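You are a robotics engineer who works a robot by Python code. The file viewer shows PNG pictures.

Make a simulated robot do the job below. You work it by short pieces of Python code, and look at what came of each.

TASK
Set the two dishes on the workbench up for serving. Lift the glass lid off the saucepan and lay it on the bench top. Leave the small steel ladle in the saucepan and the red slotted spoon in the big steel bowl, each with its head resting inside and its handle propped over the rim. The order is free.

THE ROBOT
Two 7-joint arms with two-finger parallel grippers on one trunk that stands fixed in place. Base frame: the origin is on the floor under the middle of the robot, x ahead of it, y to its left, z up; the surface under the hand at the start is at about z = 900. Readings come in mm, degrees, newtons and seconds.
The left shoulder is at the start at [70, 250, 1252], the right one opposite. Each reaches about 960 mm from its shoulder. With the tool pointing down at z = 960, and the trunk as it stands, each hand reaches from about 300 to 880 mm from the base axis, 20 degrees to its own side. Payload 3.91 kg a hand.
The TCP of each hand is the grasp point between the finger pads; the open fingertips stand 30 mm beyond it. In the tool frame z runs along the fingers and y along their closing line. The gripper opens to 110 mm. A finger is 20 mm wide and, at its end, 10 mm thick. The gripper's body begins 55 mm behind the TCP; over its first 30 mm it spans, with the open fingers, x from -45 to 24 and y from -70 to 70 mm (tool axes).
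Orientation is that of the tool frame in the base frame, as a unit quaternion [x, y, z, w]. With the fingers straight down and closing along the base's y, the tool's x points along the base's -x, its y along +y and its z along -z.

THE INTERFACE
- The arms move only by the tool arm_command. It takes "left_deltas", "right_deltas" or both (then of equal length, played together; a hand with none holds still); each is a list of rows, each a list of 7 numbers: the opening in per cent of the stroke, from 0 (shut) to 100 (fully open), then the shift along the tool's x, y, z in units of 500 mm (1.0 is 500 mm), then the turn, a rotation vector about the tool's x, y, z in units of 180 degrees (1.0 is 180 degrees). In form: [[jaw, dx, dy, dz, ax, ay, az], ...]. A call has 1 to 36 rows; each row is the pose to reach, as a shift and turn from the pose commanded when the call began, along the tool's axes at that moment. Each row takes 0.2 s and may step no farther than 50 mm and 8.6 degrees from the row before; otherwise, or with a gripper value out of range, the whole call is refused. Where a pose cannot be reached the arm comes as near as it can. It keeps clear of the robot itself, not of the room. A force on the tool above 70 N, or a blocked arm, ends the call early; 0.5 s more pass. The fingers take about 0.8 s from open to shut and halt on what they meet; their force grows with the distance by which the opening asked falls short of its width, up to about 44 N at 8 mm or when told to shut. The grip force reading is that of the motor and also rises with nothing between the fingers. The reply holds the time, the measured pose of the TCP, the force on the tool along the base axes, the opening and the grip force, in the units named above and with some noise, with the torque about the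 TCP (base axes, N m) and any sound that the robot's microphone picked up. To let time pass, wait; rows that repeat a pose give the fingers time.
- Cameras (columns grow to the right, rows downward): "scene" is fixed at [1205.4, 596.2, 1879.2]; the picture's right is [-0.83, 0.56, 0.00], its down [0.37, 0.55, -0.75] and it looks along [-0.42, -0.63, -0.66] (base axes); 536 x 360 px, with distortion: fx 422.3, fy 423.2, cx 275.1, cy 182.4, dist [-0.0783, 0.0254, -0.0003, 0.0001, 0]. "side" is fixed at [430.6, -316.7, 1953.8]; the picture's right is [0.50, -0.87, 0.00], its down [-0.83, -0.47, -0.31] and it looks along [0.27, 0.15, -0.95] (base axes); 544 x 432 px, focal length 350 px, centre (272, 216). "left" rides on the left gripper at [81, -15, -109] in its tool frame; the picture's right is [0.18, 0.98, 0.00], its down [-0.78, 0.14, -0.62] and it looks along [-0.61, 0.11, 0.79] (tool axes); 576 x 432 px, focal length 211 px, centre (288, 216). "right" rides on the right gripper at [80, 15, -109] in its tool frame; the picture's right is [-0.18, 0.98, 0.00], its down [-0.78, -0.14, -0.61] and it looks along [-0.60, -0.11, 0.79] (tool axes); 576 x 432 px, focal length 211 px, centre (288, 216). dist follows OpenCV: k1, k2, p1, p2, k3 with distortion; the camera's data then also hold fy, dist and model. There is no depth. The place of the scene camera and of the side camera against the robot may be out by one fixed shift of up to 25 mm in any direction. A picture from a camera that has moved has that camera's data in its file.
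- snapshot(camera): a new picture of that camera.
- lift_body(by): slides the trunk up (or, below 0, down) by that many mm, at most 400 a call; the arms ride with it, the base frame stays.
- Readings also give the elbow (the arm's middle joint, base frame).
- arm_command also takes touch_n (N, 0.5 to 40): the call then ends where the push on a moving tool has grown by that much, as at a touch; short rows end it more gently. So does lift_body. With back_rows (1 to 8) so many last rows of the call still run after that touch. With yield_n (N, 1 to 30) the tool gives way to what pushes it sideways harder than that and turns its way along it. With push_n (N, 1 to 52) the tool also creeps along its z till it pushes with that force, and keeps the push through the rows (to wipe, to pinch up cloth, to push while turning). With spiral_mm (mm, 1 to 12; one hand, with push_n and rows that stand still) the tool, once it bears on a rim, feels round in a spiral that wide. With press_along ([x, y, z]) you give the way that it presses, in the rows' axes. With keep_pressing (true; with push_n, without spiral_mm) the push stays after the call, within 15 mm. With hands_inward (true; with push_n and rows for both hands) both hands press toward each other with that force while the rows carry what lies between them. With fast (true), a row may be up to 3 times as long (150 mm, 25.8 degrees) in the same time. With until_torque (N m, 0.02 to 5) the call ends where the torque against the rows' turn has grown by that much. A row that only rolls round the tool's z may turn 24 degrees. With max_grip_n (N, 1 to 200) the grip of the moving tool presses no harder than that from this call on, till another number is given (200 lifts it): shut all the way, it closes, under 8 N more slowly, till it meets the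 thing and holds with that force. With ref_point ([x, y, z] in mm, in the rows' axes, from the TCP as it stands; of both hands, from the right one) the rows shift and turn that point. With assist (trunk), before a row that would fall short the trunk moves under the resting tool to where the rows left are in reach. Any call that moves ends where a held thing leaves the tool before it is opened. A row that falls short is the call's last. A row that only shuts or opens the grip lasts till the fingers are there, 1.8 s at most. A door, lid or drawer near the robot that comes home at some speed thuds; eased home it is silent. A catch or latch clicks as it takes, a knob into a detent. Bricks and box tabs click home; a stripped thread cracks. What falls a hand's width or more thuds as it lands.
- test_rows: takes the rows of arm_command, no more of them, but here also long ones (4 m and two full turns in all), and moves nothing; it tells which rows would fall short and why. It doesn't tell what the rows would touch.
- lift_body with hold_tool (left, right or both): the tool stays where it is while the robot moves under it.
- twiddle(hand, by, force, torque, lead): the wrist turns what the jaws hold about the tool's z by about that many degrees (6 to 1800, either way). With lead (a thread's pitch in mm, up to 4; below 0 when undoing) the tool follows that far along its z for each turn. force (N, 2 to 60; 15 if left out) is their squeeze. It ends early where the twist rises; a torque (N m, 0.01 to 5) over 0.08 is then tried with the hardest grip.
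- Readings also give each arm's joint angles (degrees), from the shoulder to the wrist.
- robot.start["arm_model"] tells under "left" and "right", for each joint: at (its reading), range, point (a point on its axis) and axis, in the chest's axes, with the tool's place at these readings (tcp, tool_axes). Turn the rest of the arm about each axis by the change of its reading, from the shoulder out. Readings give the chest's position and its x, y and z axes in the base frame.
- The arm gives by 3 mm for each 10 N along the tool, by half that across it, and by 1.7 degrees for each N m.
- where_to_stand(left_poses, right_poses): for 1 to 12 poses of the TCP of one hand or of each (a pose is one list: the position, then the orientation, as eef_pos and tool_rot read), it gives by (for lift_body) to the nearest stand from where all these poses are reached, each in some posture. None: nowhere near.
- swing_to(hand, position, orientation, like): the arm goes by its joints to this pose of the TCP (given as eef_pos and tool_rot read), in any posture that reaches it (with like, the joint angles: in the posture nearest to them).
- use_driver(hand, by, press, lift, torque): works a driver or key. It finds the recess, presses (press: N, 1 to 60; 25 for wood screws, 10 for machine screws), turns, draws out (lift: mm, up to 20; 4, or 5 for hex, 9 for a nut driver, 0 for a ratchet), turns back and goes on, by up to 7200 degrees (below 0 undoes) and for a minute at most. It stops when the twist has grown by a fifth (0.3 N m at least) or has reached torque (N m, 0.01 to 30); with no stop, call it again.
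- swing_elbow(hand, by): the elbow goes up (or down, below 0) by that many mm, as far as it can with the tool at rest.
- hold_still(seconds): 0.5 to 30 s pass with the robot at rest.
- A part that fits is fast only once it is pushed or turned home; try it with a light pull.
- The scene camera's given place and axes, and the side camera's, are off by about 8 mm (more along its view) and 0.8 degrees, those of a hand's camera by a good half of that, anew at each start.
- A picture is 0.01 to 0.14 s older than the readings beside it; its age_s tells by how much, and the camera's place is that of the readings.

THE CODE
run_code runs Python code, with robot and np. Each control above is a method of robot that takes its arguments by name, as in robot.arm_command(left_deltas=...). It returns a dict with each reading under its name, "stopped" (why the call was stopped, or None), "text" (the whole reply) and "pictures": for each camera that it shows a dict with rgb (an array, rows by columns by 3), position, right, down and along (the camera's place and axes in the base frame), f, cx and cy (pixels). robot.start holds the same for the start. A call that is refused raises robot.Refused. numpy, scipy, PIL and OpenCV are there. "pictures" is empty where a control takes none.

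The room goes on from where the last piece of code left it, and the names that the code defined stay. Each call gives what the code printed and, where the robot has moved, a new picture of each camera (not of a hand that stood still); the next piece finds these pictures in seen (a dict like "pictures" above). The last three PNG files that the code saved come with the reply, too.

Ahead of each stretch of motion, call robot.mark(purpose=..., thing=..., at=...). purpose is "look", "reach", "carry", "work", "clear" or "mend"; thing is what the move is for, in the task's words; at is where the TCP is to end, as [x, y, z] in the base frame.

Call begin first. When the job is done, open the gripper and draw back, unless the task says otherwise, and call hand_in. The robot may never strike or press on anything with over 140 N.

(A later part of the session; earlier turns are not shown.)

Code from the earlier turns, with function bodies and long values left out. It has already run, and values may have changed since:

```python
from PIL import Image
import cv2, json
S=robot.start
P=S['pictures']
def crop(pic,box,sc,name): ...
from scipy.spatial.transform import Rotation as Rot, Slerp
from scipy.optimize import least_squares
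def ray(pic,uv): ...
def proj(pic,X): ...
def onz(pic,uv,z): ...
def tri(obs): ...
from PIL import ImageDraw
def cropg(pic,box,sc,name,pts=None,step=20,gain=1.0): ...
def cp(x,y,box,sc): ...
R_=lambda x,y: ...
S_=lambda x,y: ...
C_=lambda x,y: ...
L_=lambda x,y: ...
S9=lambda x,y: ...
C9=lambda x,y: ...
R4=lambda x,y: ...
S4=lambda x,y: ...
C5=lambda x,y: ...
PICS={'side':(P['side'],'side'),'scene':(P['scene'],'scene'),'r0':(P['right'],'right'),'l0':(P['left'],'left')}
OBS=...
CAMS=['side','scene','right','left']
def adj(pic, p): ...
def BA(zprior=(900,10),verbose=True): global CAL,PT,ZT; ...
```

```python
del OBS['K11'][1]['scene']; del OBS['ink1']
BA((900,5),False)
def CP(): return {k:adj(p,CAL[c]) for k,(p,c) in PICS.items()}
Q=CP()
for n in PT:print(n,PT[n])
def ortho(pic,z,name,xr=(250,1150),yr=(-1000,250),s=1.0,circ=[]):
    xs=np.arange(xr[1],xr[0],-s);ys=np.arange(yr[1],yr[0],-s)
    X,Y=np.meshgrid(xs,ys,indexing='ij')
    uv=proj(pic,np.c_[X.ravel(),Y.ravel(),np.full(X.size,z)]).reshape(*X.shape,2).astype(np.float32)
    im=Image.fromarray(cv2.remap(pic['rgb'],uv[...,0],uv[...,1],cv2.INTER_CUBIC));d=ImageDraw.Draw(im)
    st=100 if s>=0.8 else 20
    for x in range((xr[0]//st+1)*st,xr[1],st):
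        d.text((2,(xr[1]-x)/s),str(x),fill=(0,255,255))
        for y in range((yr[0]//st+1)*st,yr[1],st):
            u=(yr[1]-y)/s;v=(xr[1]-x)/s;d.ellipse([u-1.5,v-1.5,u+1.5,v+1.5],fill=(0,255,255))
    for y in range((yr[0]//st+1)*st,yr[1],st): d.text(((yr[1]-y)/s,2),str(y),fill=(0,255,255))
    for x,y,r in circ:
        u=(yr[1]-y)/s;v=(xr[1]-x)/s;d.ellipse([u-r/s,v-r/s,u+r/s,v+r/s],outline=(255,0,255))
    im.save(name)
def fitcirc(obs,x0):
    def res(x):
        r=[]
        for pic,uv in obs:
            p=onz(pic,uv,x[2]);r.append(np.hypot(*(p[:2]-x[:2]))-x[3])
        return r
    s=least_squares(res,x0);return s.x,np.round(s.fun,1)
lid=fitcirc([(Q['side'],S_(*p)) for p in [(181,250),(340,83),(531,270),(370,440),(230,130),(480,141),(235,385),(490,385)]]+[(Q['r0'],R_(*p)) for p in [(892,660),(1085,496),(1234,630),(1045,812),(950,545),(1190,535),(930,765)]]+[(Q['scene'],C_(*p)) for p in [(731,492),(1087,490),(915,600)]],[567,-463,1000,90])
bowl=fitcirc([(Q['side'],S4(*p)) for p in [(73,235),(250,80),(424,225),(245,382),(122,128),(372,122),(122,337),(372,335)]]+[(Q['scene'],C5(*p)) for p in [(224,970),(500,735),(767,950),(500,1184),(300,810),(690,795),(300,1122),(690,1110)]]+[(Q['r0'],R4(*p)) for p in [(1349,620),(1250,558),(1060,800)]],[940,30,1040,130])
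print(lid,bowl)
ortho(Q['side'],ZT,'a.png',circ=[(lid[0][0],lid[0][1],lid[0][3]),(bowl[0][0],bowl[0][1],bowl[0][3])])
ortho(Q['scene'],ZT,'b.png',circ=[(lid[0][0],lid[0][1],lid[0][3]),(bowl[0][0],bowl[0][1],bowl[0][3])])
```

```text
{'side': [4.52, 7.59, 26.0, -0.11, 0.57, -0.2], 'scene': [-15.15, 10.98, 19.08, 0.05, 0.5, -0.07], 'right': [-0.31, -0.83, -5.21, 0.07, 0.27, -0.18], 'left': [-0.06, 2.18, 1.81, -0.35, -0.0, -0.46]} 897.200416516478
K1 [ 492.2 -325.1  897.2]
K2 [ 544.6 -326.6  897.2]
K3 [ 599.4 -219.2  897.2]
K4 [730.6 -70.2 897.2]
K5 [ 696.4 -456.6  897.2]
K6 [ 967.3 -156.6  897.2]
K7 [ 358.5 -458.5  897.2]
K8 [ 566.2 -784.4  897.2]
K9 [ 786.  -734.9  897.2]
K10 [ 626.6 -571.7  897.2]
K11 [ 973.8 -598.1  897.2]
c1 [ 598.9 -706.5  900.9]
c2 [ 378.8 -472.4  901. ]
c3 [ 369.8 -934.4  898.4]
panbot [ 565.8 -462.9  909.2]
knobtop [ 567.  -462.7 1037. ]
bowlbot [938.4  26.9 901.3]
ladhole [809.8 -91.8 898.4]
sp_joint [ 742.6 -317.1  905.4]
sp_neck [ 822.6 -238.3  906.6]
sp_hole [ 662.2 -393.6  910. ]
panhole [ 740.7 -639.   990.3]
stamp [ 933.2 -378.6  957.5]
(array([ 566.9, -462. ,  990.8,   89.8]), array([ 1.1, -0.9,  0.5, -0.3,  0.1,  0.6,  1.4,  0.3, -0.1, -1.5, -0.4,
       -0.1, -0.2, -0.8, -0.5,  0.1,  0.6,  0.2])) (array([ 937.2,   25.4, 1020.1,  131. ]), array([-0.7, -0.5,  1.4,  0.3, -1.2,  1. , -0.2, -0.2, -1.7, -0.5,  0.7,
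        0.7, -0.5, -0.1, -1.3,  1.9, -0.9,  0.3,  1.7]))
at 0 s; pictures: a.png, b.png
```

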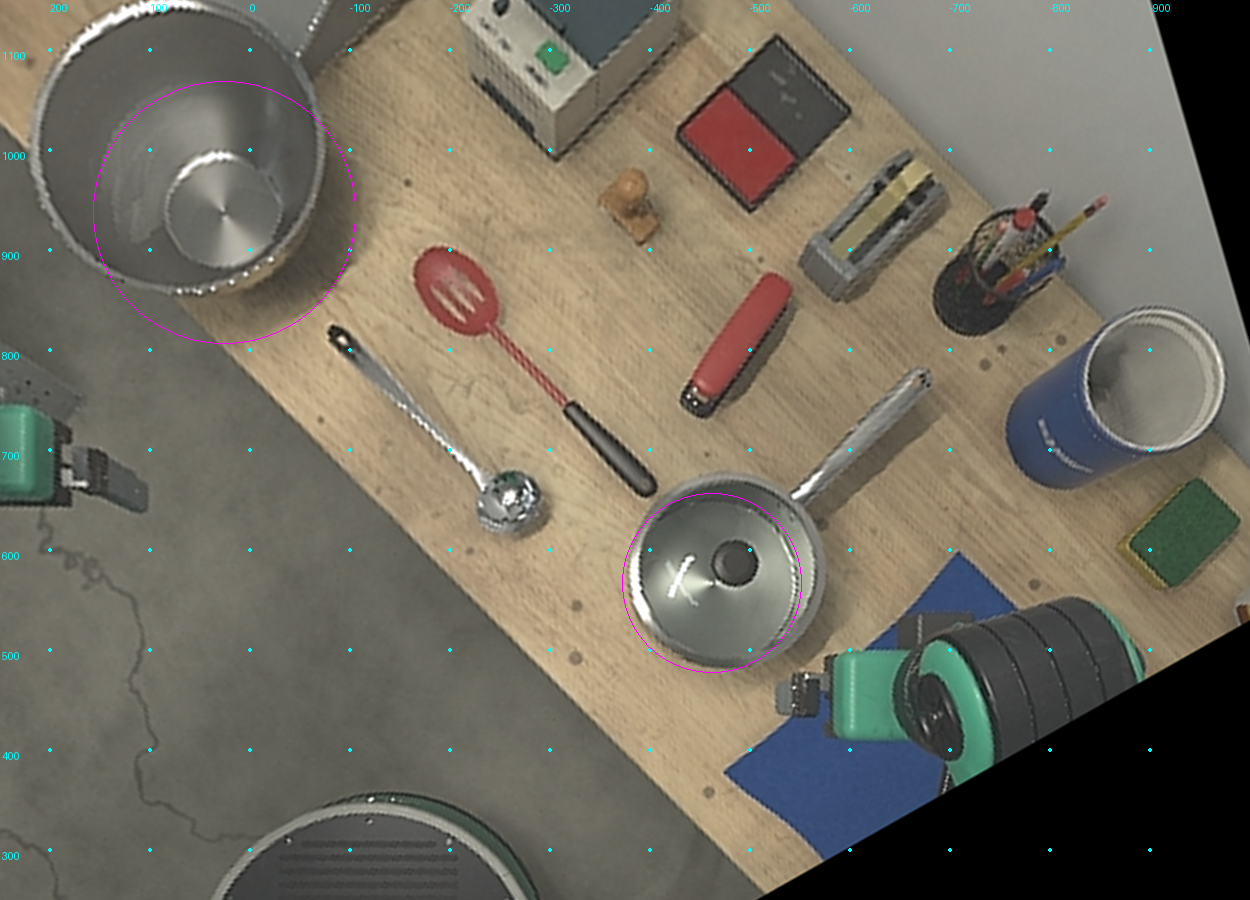

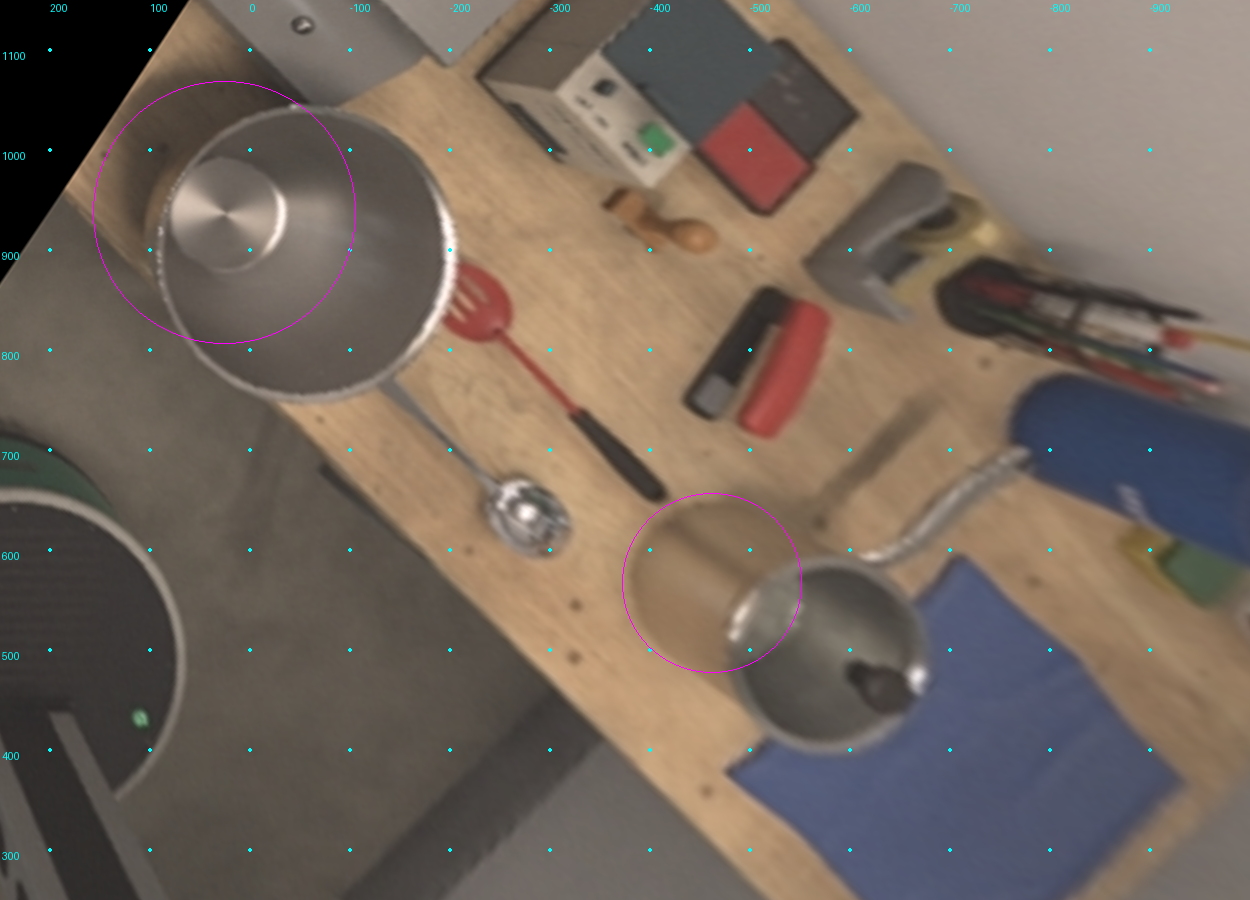

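```python
def toolpts(r,hand,pts): return np.array(r[hand+'_eef_pos'])+Rot.from_quat(r[hand+'_tool_rot']).apply(pts)
box=np.array([[x,y,z] for x in(-45,24) for y in(-70,70) for z in(-55,-85)]+[[0,55,30],[0,-55,30],[0,0,-190]],float)
cropg(P['scene'],(240,0,330,75),12,'a.png',pts=proj(Q['scene'],toolpts(S,'right',np.r_[box,[[80,15,-109]]])),gain=1.5)
cropg(P['scene'],(325,50,425,180),9,'b.png',pts=proj(Q['scene'],toolpts(S,'left',np.r_[box,[[81,-15,-109]]])),gain=1.5)
cropg(P['side'],(70,85,200,215),8,'c.png',pts=proj(Q['side'],toolpts(S,'left',np.r_[box,[[81,-15,-109]]])),gain=1.3)
```

```text
at 0 s; pictures: a.png, b.png, c.png
```

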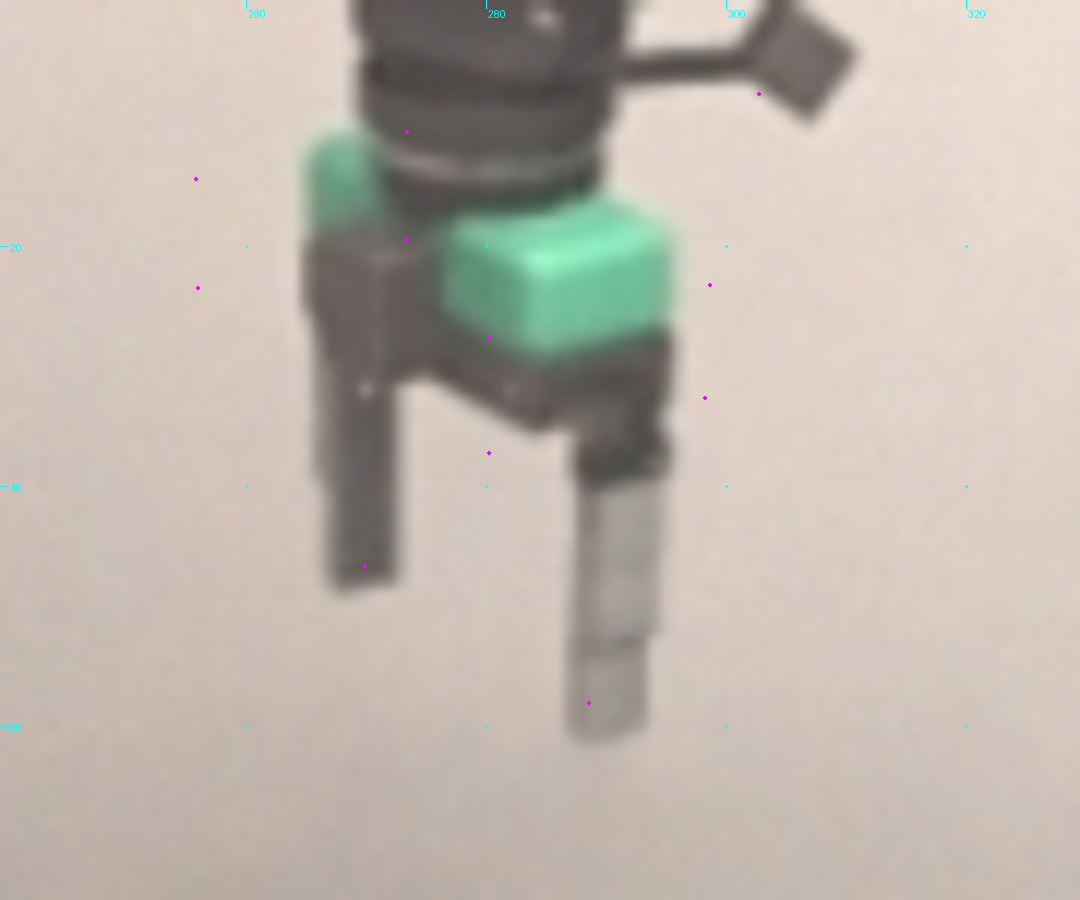

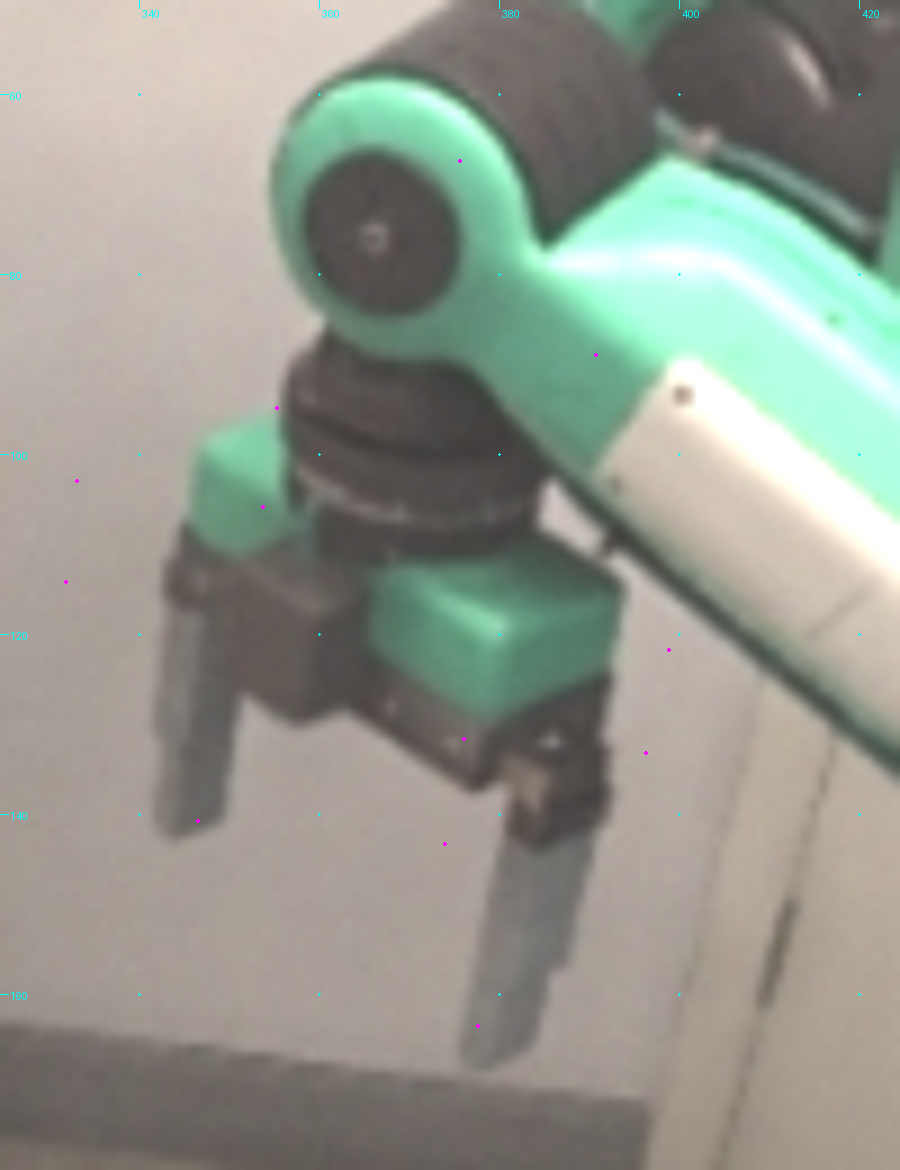

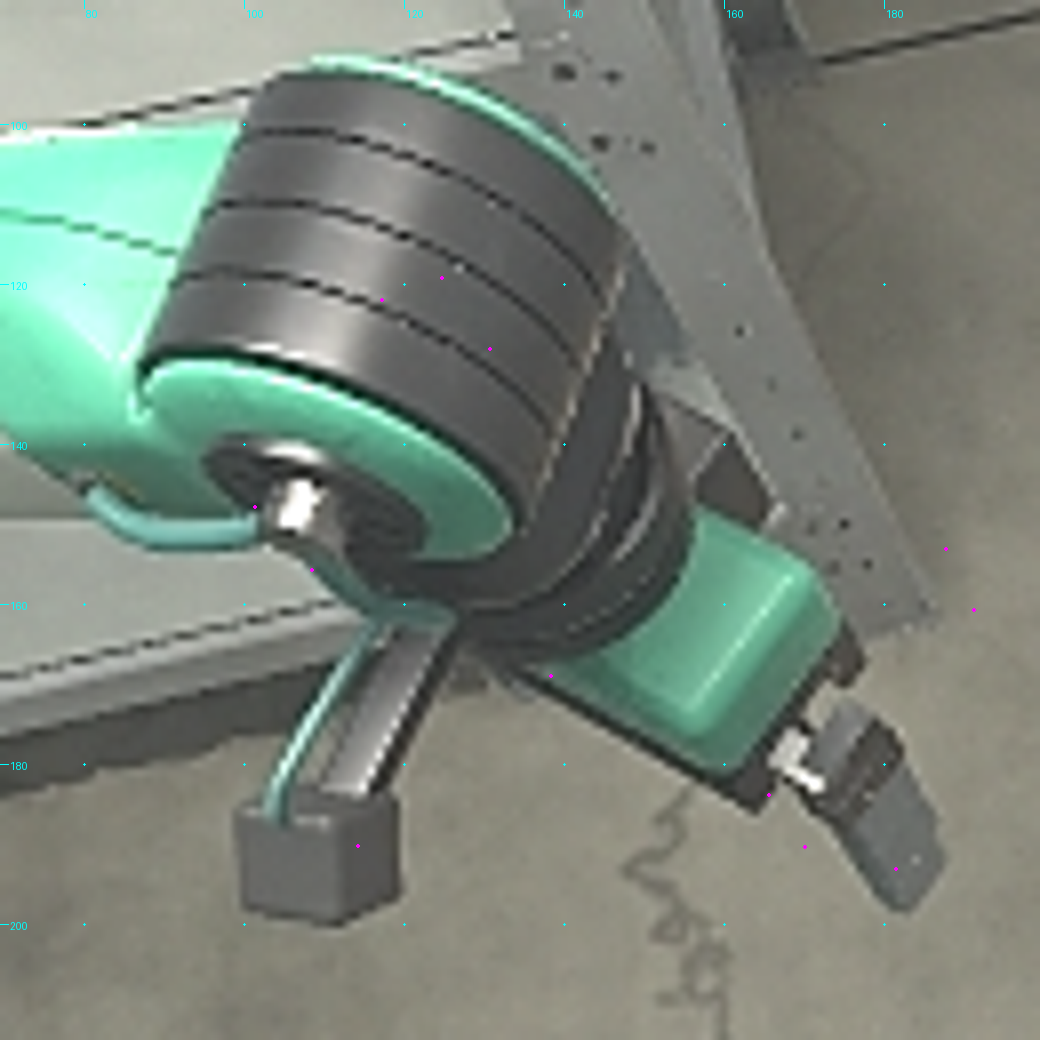

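```python
def avgsnap(cam,n=6):
    ps=[robot.snapshot(camera=cam)['pictures'][cam] for _ in range(n)]
    q=dict(ps[-1]);q['rgb']=np.mean([p['rgb'].astype(float) for p in ps],0).round().astype(np.uint8)
    for k in('position','right','down','along'):q[k]=np.mean([p[k] for p in ps],0)
    return q
def circ(c,r,z,n=90):
    t=np.linspace(0,2*np.pi,n,endpoint=False);return np.c_[c[0]+r*np.cos(t),c[1]+r*np.sin(t),np.full(n,z)]
bc=(937.5,26)
pts=np.r_[circ(bc,131,1020),circ(bc,57,900),circ(bc,90,925),circ(bc,110,955)]
cropg(P['right'],(430,195,576,305),9,'a.png',pts=proj(Q['r0'],pts),gain=1.8)
cropg(P['scene'],(175,225,305,345),9,'b.png',pts=proj(Q['scene'],pts),gain=1.3)
cropg(P['side'],(195,70,310,180),9,'c.png',pts=proj(Q['side'],pts),gain=1.3)
```

```text
at 0 s; pictures: a.png, b.png, c.png
```

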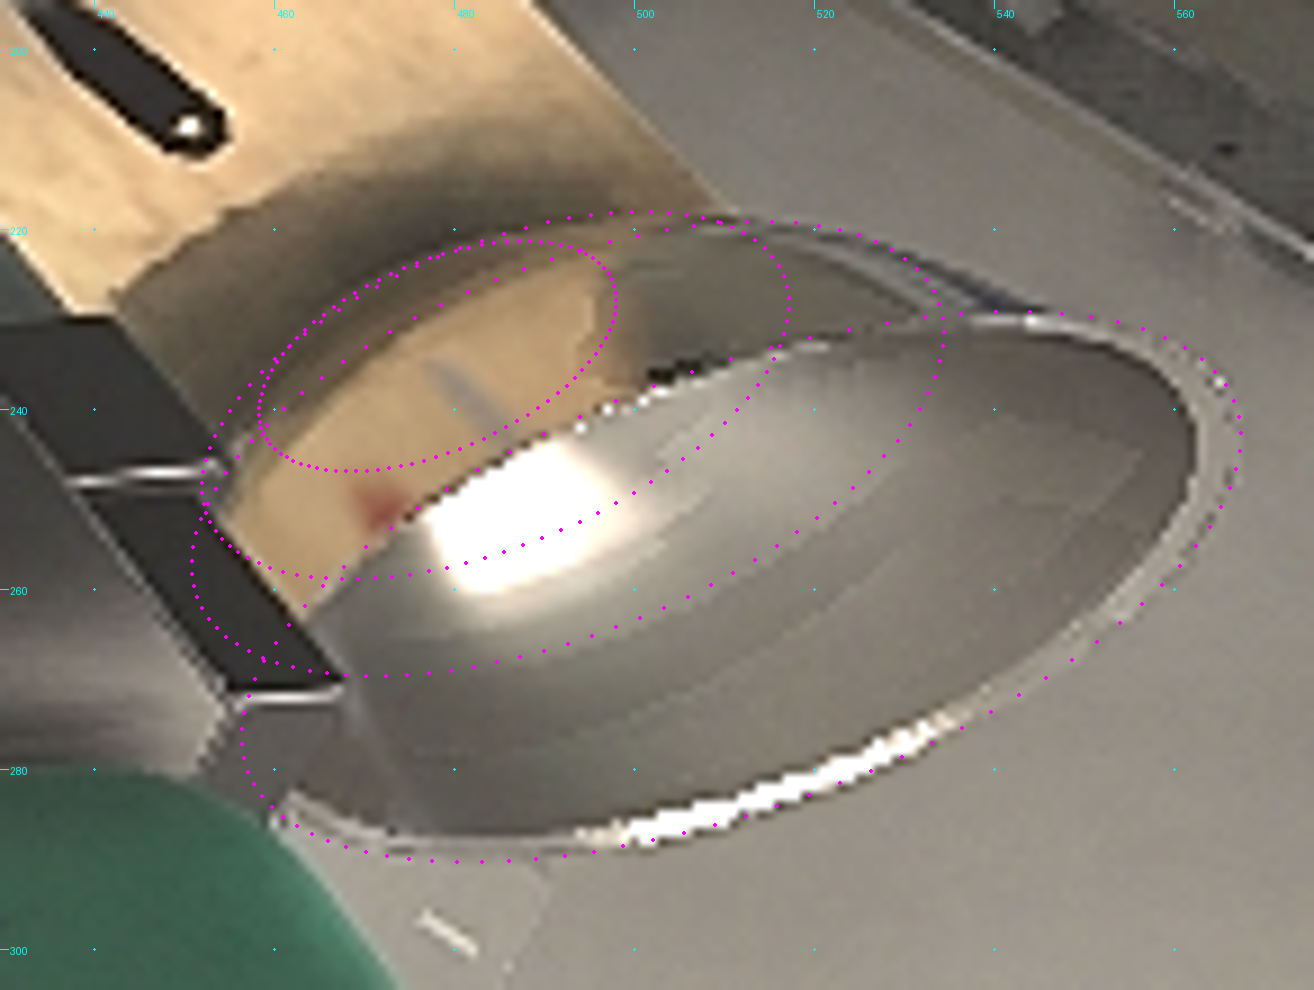

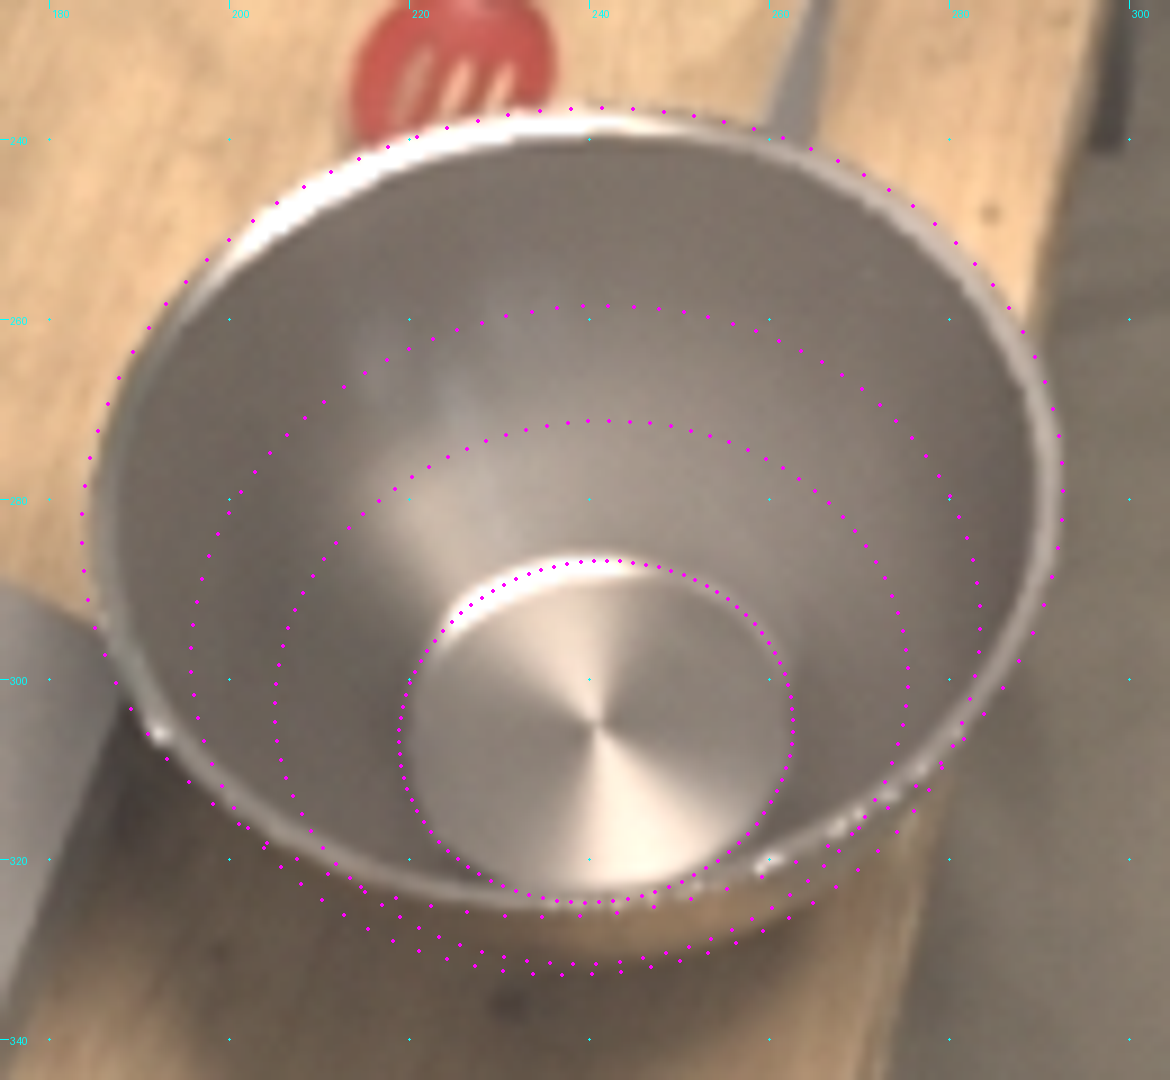

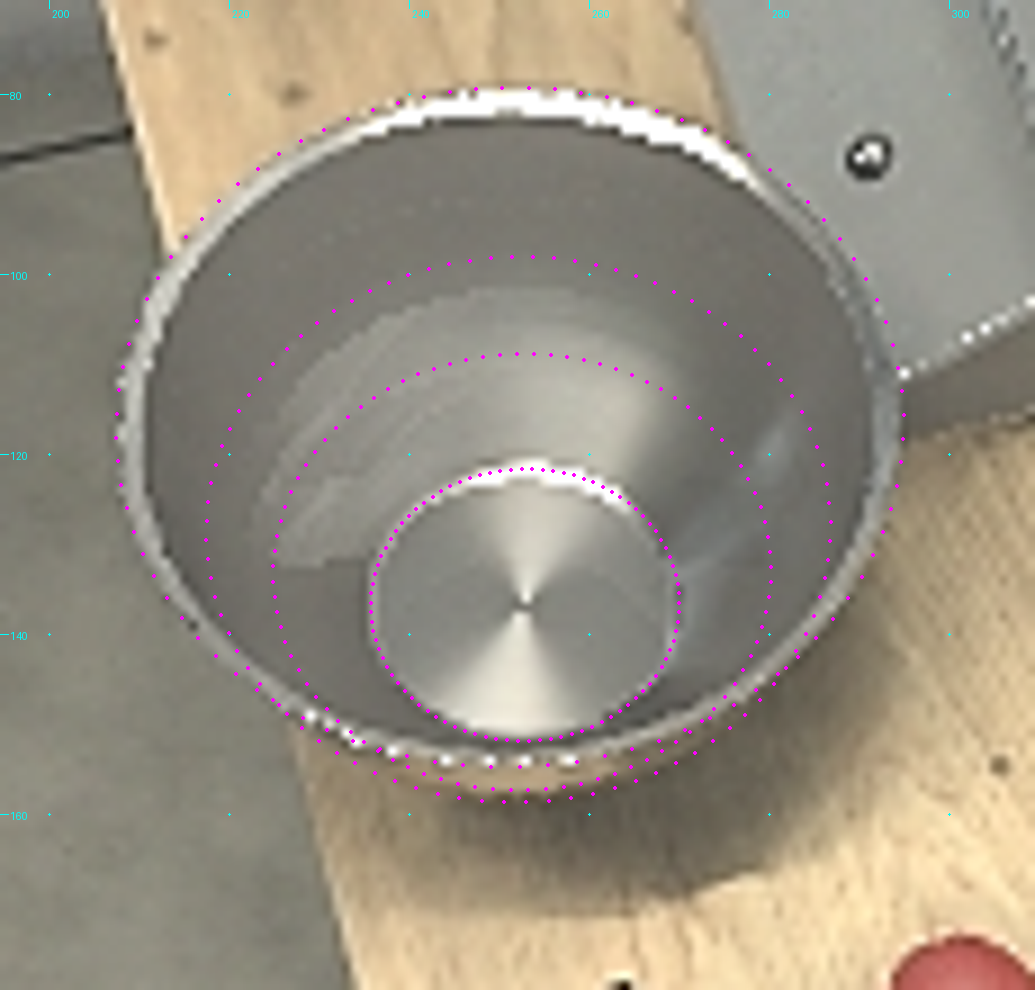

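```python
AM=S['arm_model']
def fk(q,hand='right',r=S):
    m=AM[hand];R=np.eye(3);t=np.zeros(3);pts=[]
    for i in range(7):
        a=np.array(m['axis'][i]);a/=np.linalg.norm(a);p=np.array(m['point'][i])
        pts.append(R@p+t)
        Ri=Rot.from_rotvec(a*np.radians(q[i]-m['at'][i])).as_matrix()
        t=R@(p-Ri@p)+t;R=R@Ri
    C=np.array(r['chest axes']).T;c=np.array(r['chest position'])
    return C@(R@np.array(m['tcp'])+t)+c,Rot.from_matrix(C@R@np.array(m['tool_axes']).T),np.array(pts)@C.T+c
def ik(p,R,q0,hand='right',r=S):
    rg=np.array(AM[hand]['range']);q0=np.array(q0,float)
    def f(q):
        a,b,_=fk(q,hand,r);return np.r_[a-p,300*(b*R.inv()).as_rotvec(),0.02*(q-q0)]
    s=least_squares(f,np.clip(q0,rg[:,0]+.1,rg[:,1]-.1),bounds=(rg[:,0],rg[:,1]));return s.x,np.linalg.norm(s.fun[:6])
Z=np.array([0,0,1.])
def az(a):return np.array([np.cos(np.radians(a)),np.sin(np.radians(a)),0])
def rot(ax,deg):ax=np.array(ax,float);return Rot.from_rotvec(ax/np.linalg.norm(ax)*np.radians(deg))
def down(a):x=az(a);return Rot.from_matrix(np.c_[x,np.cross(-Z,x),-Z])
def pose(r,hand='right'):return np.array(r[hand+'_eef_pos'],float),Rot.from_quat(r[hand+'_tool_rot'])
def path(wps,vmax=40,wmax=7.5,blend=40,ramp=2.0,n=None):
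    # wps: (p,R,jaw mm); corner-rounded, eased path
    Ps=[];Qs=[];Js=[];ds=1.0
    for (p0,R0,j0),(p1,R1,j1) in zip(wps[:-1],wps[1:]):
        L=max(np.linalg.norm(p1-p0),np.degrees((R0.inv()*R1).magnitude())*vmax/wmax,2);k=int(np.ceil(L/ds))
        t=np.arange(k)/k;Ps+=list(p0+np.outer(t,p1-p0));Js+=list(j0+t*(j1-j0))
        Qs+=list((R0*Rot.from_rotvec(np.outer(t,(R0.inv()*R1).as_rotvec()))).as_quat())
    Ps.append(wps[-1][0]);Qs.append(wps[-1][1].as_quat());Js.append(wps[-1][2])
    for i in range(1,len(Qs)):
        if Qs[i]@Qs[i-1]<0:Qs[i]=-Qs[i]
    A=np.c_[np.array(Ps),np.array(Qs),np.array(Js)];N=len(A)
    b=int(min(blend,N-1))
    if b>1 and len(wps)>2:
        E=np.r_[2*A[0]-A[b:0:-1],A,2*A[-1]-A[-2:-b-2:-1]];w=np.hanning(2*b+1);w/=w.sum()
        A=np.stack([np.convolve(E[:,i],w,'valid') for i in range(8)],1)
    if n is None:n=int(np.ceil((N-1)/vmax+ramp))
    tt=np.arange(n)+.5;v=np.minimum(1,np.minimum(tt,n-tt)/max(ramp,1e-6));s=np.cumsum(v)/v.sum()*(N-1)
    B=np.stack([np.interp(s,np.arange(N),A[:,i]) for i in range(8)],1)
    return [(b_[:3],Rot.from_quat(b_[3:7]),b_[7]) for b_ in B]
def rows(base,seq):
    p0,R0=base
    return [[float(np.clip(j/1.1,0,100))]+list(map(float,R0.inv().apply(p-p0)/500))+list(map(float,(R0.inv()*R).as_rotvec()/np.pi)) for p,R,j in seq]
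h=az(44.1);lft=np.cross(Z,h)
tip=onz(Q['side'],S9(537,127),910);end=onz(Q['side'],S9(815,1035),906)
J=PT['sp_joint'].copy();J[2]=ZT
print('tip',tip,(tip-J)@h,'end',(end-J)@h)
def spoon_grasp(al,back):
    R=rot(lft,-al)*down(44.1);corner=J-h*back+Z*1.0
    return corner-R.apply([-10,0,30]),R
def spoon_place(G,a,th,ph,Lb=15):
    # the point Lb behind the joint lies on the rim
    hh=az(a);rim=np.array([937.5,26,1020])-124*hh
    T=rot(Z,a-44.1)*rot(lft,th)*rot(h,-ph);ref=J-h*Lb+Z*2
    f=lambda X:rim+T.apply(X-ref)
    return (f(G[0]),T*G[1]),f
G=spoon_grasp(32,29);print(G[0],G[1].as_matrix())
q=S['right_joint angles']
seq=path([(*pose(S),110),(G[0]+Z*110,G[1],42),(G[0],G[1],42)])
for p,R,j in seq:q,e=ik(p,R,q)
print(q,e,fk(q)[2][[3,5]])
for a,th,ph in[(44,30,20),(44,30,15),(38,30,15),(35,30,10),(44,28,15)]:
    Pl,f=spoon_place(G,a,th,ph);w=Pl[0]+Pl[1].apply([0,0,-190]);q2=q
    sq=path([(*G,15),(G[0]+Z*170,G[1],15),(Pl[0]+Z*50,Pl[1],15),(*Pl,15)])
    for p,R,j in sq:q2,e=ik(p,R,q2)
    t=f(tip);print(a,th,ph,Pl[0],'wrist',w,np.linalg.norm(w-[70.1,-250.9,1252]).round(1),q2,round(e,1),'tip r,z',np.hypot(t[0]-937.5,t[1]-26).round(),t[2].round())
    print(robot.where_to_stand(right_poses=[list(map(float,np.r_[X[0],X[1].as_quat()])) for X in(G,Pl)])['text'])
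    print(robot.test_rows(right_deltas=rows(pose(S),[(G[0]+Z*110,G[1],42),(*G,42),(G[0]+Z*170,G[1],15),(Pl[0]+Z*50,Pl[1],15),(*Pl,15)]))['text'])
print(onz(Q['side'],(185,160),0),onz(Q['side'],(0,195),100))
```

```text
tip [ 891. -173.  910.] 206.80996874150435 end -122.74634905070839
[ 716.5 -342.4  928.9] [[ 0.6  0.7  0.4]
 [ 0.6 -0.7  0.4]
 [ 0.5  0.  -0.8]]
[-66.  144.4  21.1  84.1 164.  -17.6 122.8] 22.534749653972025 [[ 378.7 -477.8 1369.1]
 [ 630.7 -404.6 1107.5]]
44 30 20 [ 837.9  -56.  1054.9] wrist [ 791.4  -24.3 1236.4] 756.2 [-66.  147.   57.7  88.1  97.  -53.2 172. ] 207.8 tip r,z 73.0 918.0
by: None
right hand would fall short: row 2, 4, 5 (row 2: joint 1, 5 at its end (1 is at the shoulder); short by 27.0 mm and 0.0 degrees; another posture of the arm reaches the last pose; with assist the robot looks for a place from which the rows are in reach)
44 30 15 [ 839.9  -57.5 1055.6] wrist [ 804.2  -34.  1240.7] 765.6 [-66.  147.   57.4  86.8 101.8 -53.1 172. ] 208.3 tip r,z 73.0 918.0
by: None
right hand would fall short: row 2, 4, 5 (row 2: joint 1, 5 at its end (1 is at the shoulder); short by 27.0 mm and 0.0 degrees; another posture of the arm reaches the last pose; with assist the robot looks for a place from which the rows are in reach)
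38 30 15 [ 831.8  -46.9 1055.6] wrist [ 798.7  -19.8 1240.7] 764.5 [-66.  147.   57.3  85.7 105.7 -53.6 172. ] 217.8 tip r,z 73.0 918.0
by: None
right hand would fall short: row 2, 4, 5 (row 2: joint 1, 5 at its end (1 is at the shoulder); short by 27.0 mm and 0.0 degrees; another posture of the arm reaches the last pose; with assist the robot looks for a place from which the rows are in reach)
35 30 10 [ 829.8  -43.1 1056.1] wrist [ 807.3  -24.7 1243.8] 771.1 [-66.  147.   56.3  84.1 112.7 -53.1 172. ] 222.3 tip r,z 73.0 918.0
by: None
right hand would fall short: row 2, 4, 5 (row 2: joint 1, 5 at its end (1 is at the shoulder); short by 27.0 mm and 0.0 degrees; another posture of the arm reaches the last pose; with assist the robot looks for a place from which the rows are in reach)
44 28 15 [ 839.1  -58.4 1055.4] wrist [ 798.7  -39.4 1240.1] 758.8 [-66.  147.   57.1  86.8 102.1 -51.6 172. ] 203.0 tip r,z 77.0 925.0
by: None
right hand would fall short: row 2, 4, 5 (row 2: joint 1, 5 at its end (1 is at the shoulder); short by 27.0 mm and 0.0 degrees; another posture of the arm reaches the last pose; with assist the robot looks for a place from which the rows are in reach)
[1033.   603.9   -0. ] [ 312. 1321.  100.]
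at 0 s; pictures: scene, side
```

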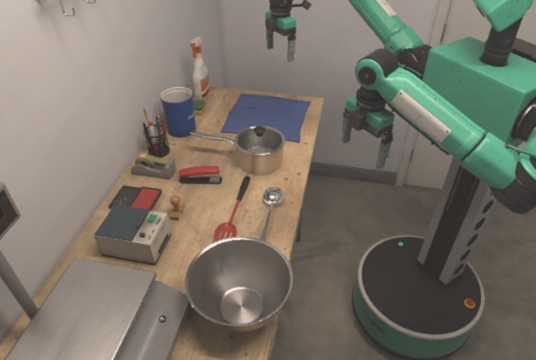

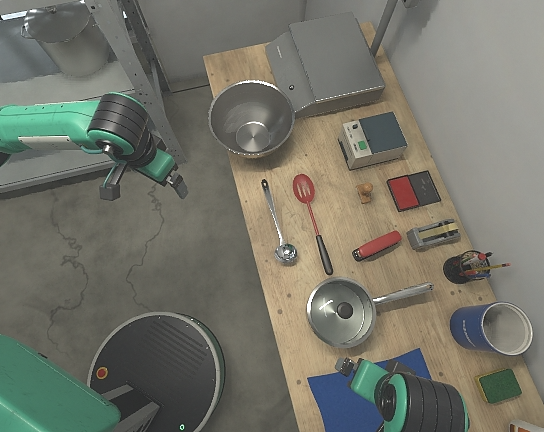

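```python
PL=lambda X:list(map(float,np.r_[X[0],X[1].as_quat()]))
sh=np.array([70.1,-250.9,1252])
print(robot.where_to_stand(right_poses=[PL(G)])['text'])
for a in(0,17):
    for d in(720,740,750,756,762,768):
        print(a,d,robot.where_to_stand(right_poses=[PL((sh+az(a)*d-Z*200,down(44)))])['text'])
rng=np.random.default_rng(0);rg=np.array(AM['right']['range'])
Pl,f=spoon_place(G,44,30,20)
def ikE(p,R,q0,sw,r=S):
    # with elbow swivel sw (deg; 0 = up, 90 = outward)
    w=p+R.apply([0,0,-190]);s0=fk(q0,'right',r)[2][1];a=(w-s0)/np.linalg.norm(w-s0);up=Z-a*(a@Z);up/=np.linalg.norm(up);out=np.cross(a,up)
    def g(q):
        A,B,pt=fk(q,'right',r);e=pt[3]-s0
        return np.r_[A-p,300*(B*R.inv()).as_rotvec(),0.5*((np.degrees(np.arctan2(e@out,e@up))-sw+180)%360-180)]
    s=least_squares(g,np.clip(q0,rg[:,0]+.1,rg[:,1]-.1),bounds=(rg[:,0],rg[:,1]));return s.x,round(np.linalg.norm(s.fun),1)
for nm,X in(('pre',(G[0]+Z*120,G[1])),('G',G),('Pl',Pl)):
    for sw in(30,60,90,120):
        for q0 in([100,15,70,60,90,-90,150],[100,15,70,60,-90,90,-30]):
            q,e=ikE(*X,q0,sw);print(nm,sw,q,e,fk(q)[2][3])
```

```text
by: 0.0
0 720 by: 0.0
0 740 by: None
0 750 by: None
0 756 by: None
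0 762 by: None
0 768 by: None
17 720 by: 0.0
17 740 by: None
17 750 by: None
17 756 by: None
17 762 by: None
17 768 by: None
pre 30 [ 120.1   43.4 -147.    84.2  140.7  -32.   142.1] 9.8 [ 336.7 -517.5 1386.9]
pre 30 [ 120.1   43.4 -147.    84.2  -39.3   32.   -37.9] 9.8 [ 336.8 -517.5 1386.9]
pre 60 [ 114.    48.7 -134.8   84.4  126.1  -37.1  150.7] 0.0 [ 326.8 -541.9 1351. ]
pre 60 [ 114.    48.7 -134.8   84.3  -53.9   37.1  -29.3] 0.0 [ 326.8 -541.8 1351. ]
pre 90 [ 84.5  55.9 -88.1  84.4  97.1 -56.5 161.1] 0.0 [ 309.7 -570.9 1229.7]
pre 90 [ 84.5  55.9 -88.1  84.3 -82.9  56.5 -18.9] 0.0 [ 309.8 -570.9 1229.7]
pre 120 [ 56.1  47.6 -42.4  84.4  75.8 -77.2 159.8] 0.0 [ 310.3 -537.3 1108.5]
pre 120 [  56.1   47.6  -42.4   84.3 -104.2   77.2  -20.3] 0.0 [ 310.4 -537.2 1108.5]
G 30 [ 106.6   40.7 -147.    79.4  148.1  -22.4  131.7] 7.3 [ 372.4 -503.3 1324.3]
G 30 [ 106.5   40.7 -147.    79.4  -31.9   22.4  -48.3] 7.3 [ 372.4 -503.3 1324.3]
G 60 [  97.7   47.8 -128.7   79.5  121.8  -29.5  148. ] 0.0 [ 349.5 -536.7 1277.3]
G 60 [  97.7   47.8 -128.7   79.5  -58.2   29.5  -32. ] 0.0 [ 349.5 -536.6 1277.2]
G 90 [ 69.9  53.  -83.2  79.5  91.9 -48.5 157.1] 0.0 [ 312.  -558.2 1166.2]
G 90 [ 69.9  53.  -83.2  79.5 -88.1  48.5 -22.9] 0.0 [ 312.1 -558.1 1166.2]
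G 120 [ 45.4  44.2 -40.8  79.5  71.1 -68.  153.7] 0.0 [ 291.3 -520.3 1055.1]
G 120 [  45.4   44.2  -40.8   79.5 -108.9   68.   -26.3] 0.0 [ 291.4 -520.3 1055.1]
Pl 30 [ 100.8  -10.2 -147.    28.5  132.5  -67.9  155.7] 0.2 [ 457.9 -169.  1308.8]
Pl 30 [ 100.8  -10.3 -147.    28.4  -47.5   67.9  -24.3] 0.2 [ 457.9 -168.9 1308.5]
Pl 60 [  95.7   -5.5 -119.    28.5  102.8  -74.5  159.4] 0.0 [ 465.5 -195.  1281.5]
Pl 60 [  95.7   -5.5 -119.    28.4  -77.2   74.5  -20.7] 0.0 [ 465.5 -194.8 1281.4]
Pl 90 [ 88.8  -3.7 -90.4  28.5  73.8 -82.1 159.1] 0.0 [ 467.7 -204.8 1243.9]
Pl 90 [  88.8   -3.8  -90.3   28.4 -106.2   82.1  -20.9] 0.0 [ 467.7 -204.6 1243.9]
Pl 120 [ 82.   -5.4 -61.7  28.5  45.  -88.6 155.3] 0.0 [ 464.  -195.4 1206.3]
Pl 120 [  82.    -5.5  -61.7   28.4 -135.    88.6  -24.8] 0.0 [ 464.  -195.2 1206.4]
at 0 s; pictures: scene, side
```

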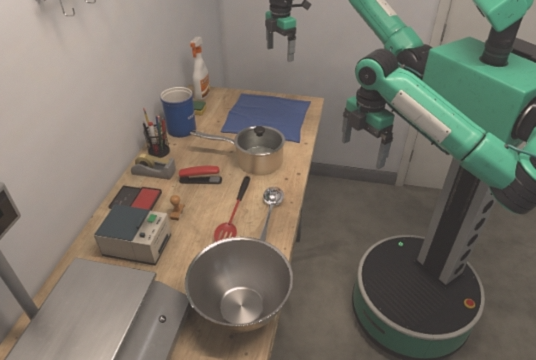

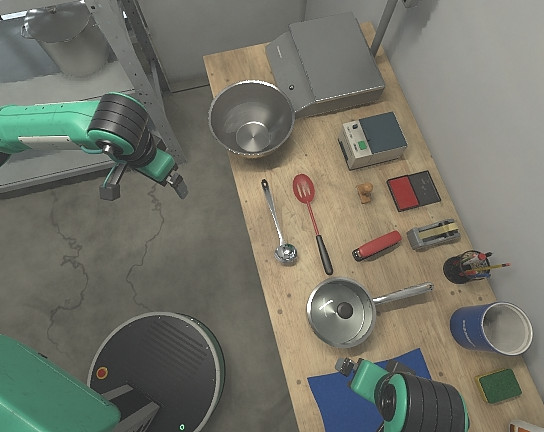

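```python
shl=np.array([70.1,249.1,1252])
for d in(740,750,756,762,768,775):
    print(d,robot.test_rows(left_deltas=rows(pose(S,'left'),[(shl+az(-17)*d-Z*200,down(180),110)]))['text'])
pre=(G[0]+Z*120,G[1])
def jpath(q0,q1):
    for t in np.linspace(0,1,11):
        p,R,pt=fk(np.array(q0)*(1-t)+np.array(q1)*t);print(round(t,1),p,np.round(R.apply([0,0,1]),1),'elb',pt[3],'wr',pt[5])
jpath(S['right_joint angles'],[114,48.7,-134.8,84.4,126.1,-37.1,150.7])
print()
jpath(S['right_joint angles'],[84.5,55.9,-88.1,84.4,97.1,-56.5,161.1])
for sw in(90,100,110,120,130):
    for q0 in(S['right_joint angles'],[60,90,-50,100,100,-90,16],[120,90,-120,100,100,-90,16]):
        q,e=ikE(*pose(S),q0,sw);print(sw,q,e,fk(q)[2][3])
```

```text
740 every row is in reach
750 every row is in reach
756 every row is in reach
762 every row is in reach
768 every row is in reach
775 every row is in reach
0.0 [ 440.6 -521.5 1296.8] [ 0.  0. -1.] elb [  83.3 -606.4 1436. ] wr [ 440.3 -521.5 1486.8]
0.1 [ 439.5 -558.5 1250.8] [ 0.1  0.2 -1. ] elb [  58.7 -627.4 1388.3] wr [ 424.  -589.9 1437.5]
0.2 [ 450.7 -572.8 1196.7] [ 0.2  0.3 -0.9] elb [  52.5 -641.8 1337.2] wr [ 420.9 -632.5 1374.6]
0.3 [ 475.1 -563.7 1142.2] [ 0.2  0.4 -0.9] elb [  64.5 -649.6 1289. ] wr [ 434.5 -647.2 1308.1]
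0.4 [ 509.6 -533.8 1094.4] [ 0.2  0.5 -0.8] elb [  92.7 -650.7 1249.6] wr [ 462.8 -635.5 1247.9]
0.5 [ 549.  -488.5 1057.6] [ 0.3  0.6 -0.8] elb [ 133.  -645.4 1224. ] wr [ 500.4 -602.6 1201.6]
0.6 [ 588.1 -436.2 1033. ] [ 0.3  0.6 -0.7] elb [ 180.5 -634.1 1215.2] wr [ 540.2 -556.2 1172.3]
0.7 [ 623.5 -386.6 1019.6] [ 0.2  0.6 -0.7] elb [ 229.2 -617.4 1224.8] wr [ 576.4 -505.6 1160. ]
0.8 [ 655.3 -349.4 1016.3] [ 0.3  0.6 -0.8] elb [ 273.2 -596.  1252.4] wr [ 605.9 -460.1 1162.7]
0.9 [ 685.5 -333.  1024.2] [ 0.3  0.5 -0.8] elb [ 307.2 -570.7 1295.6] wr [ 628.2 -427.3 1178.9]
1.0 [ 716.1 -342.5 1048.4] [ 0.4  0.4 -0.8] elb [ 326.8 -541.9 1350.9] wr [ 643.8 -412.4 1209.5]

0.0 [ 440.6 -521.5 1296.8] [ 0.  0. -1.] elb [  83.3 -606.4 1436. ] wr [ 440.3 -521.5 1486.8]
0.1 [ 442.5 -559.6 1263.8] [ 0.1  0.1 -1. ] elb [  64.6 -625.1 1394.8] wr [ 427.5 -577.5 1452.4]
0.2 [ 451.6 -583.6 1223.4] [ 0.1  0.2 -1. ] elb [  57.9 -638.8 1351. ] wr [ 423.4 -617.8 1408.1]
0.3 [ 469.4 -592.1 1179.5] [ 0.2  0.3 -0.9] elb [  63.4 -647.4 1307.7] wr [ 430.2 -640.5 1359. ]
0.4 [ 496.  -584.8 1136.6] [ 0.2  0.3 -0.9] elb [  80.4 -650.9 1268.1] wr [ 448.5 -645.3 1310.3]
0.5 [ 529.8 -562.7 1098.9] [ 0.3  0.4 -0.9] elb [ 107.7 -649.2 1235.1] wr [ 476.4 -633.  1267.1]
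0.6 [ 568.3 -528.3 1069.3] [ 0.3  0.4 -0.9] elb [ 143.1 -642.5 1211.1] wr [ 511.  -605.5 1233.2]
0.7 [ 608.4 -484.9 1049.5] [ 0.3  0.4 -0.8] elb [ 184.  -631.  1197.9] wr [ 548.5 -565.8 1210.6]
0.8 [ 647.4 -436.5 1039.9] [ 0.3  0.4 -0.8] elb [ 227.4 -614.9 1196.6] wr [ 584.9 -517.6 1199.9]
0.9 [ 683.5 -387.4 1039.8] [ 0.3  0.4 -0.8] elb [ 270.4 -594.7 1207.3] wr [ 617.3 -464.9 1200.2]
1.0 [ 716.1 -341.8 1048.5] [ 0.4  0.4 -0.8] elb [ 309.9 -570.8 1229.7] wr [ 643.9 -411.9 1209.7]
90 [  -8.2  107.6   29.2  101.6  112.1 -105.4   20.5] 0.0 [ 105.9 -629.1 1378.7]
90 [ 169.2   73.6 -147.   101.6  111.1 -106.9   21.1] 1.0 [ 109.7 -631.6 1369.9]
90 [ 169.2   73.6 -147.   101.6  111.1 -106.9   21.1] 1.0 [ 109.7 -631.6 1369.9]
100 [ -27.8  102.    54.8  101.6  107.  -113.    23.3] 0.0 [ 126.5 -638.7 1334.5]
100 [ 152.3   78.  -125.3  101.6  107.1 -113.    23.3] 0.0 [ 126.5 -638.7 1334.5]
100 [ 152.3   78.  -125.2  101.6  107.1 -113.    23.3] 0.0 [ 126.5 -638.7 1334.5]
110 [ -36.7  100.9   65.3  101.7  105.7 -115.    24. ] 3.7 [ 132.8 -640.1 1322.4]
110 [ 143.4   79.  -114.8  101.7  105.7 -115.    24. ] 3.7 [ 132.8 -640.1 1322.4]
110 [ 143.4   79.  -114.8  101.7  105.7 -115.    24. ] 3.7 [ 132.8 -640.1 1322.4]
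120 [ -37.2  100.9   66.   101.7  105.6 -115.    24. ] 8.6 [ 133.  -640.3 1321.5]
120 [ 142.9   79.1 -114.1  101.7  105.6 -115.    24. ] 8.6 [ 133.  -640.2 1321.5]
120 [ 142.9   79.1 -114.1  101.7  105.6 -115.    24. ] 8.6 [ 133.  -640.2 1321.5]
130 [ -37.8  100.8   66.6  101.8  105.5 -115.    24.1] 13.6 [ 133.3 -640.4 1320.6]
130 [ 142.3   79.2 -113.5  101.7  105.5 -115.    24.1] 13.6 [ 133.3 -640.4 1320.6]
130 [ 142.3   79.2 -113.5  101.7  105.5 -115.    24.1] 13.6 [ 133.3 -640.4 1320.6]
at 0 s; pictures: scene, side
```

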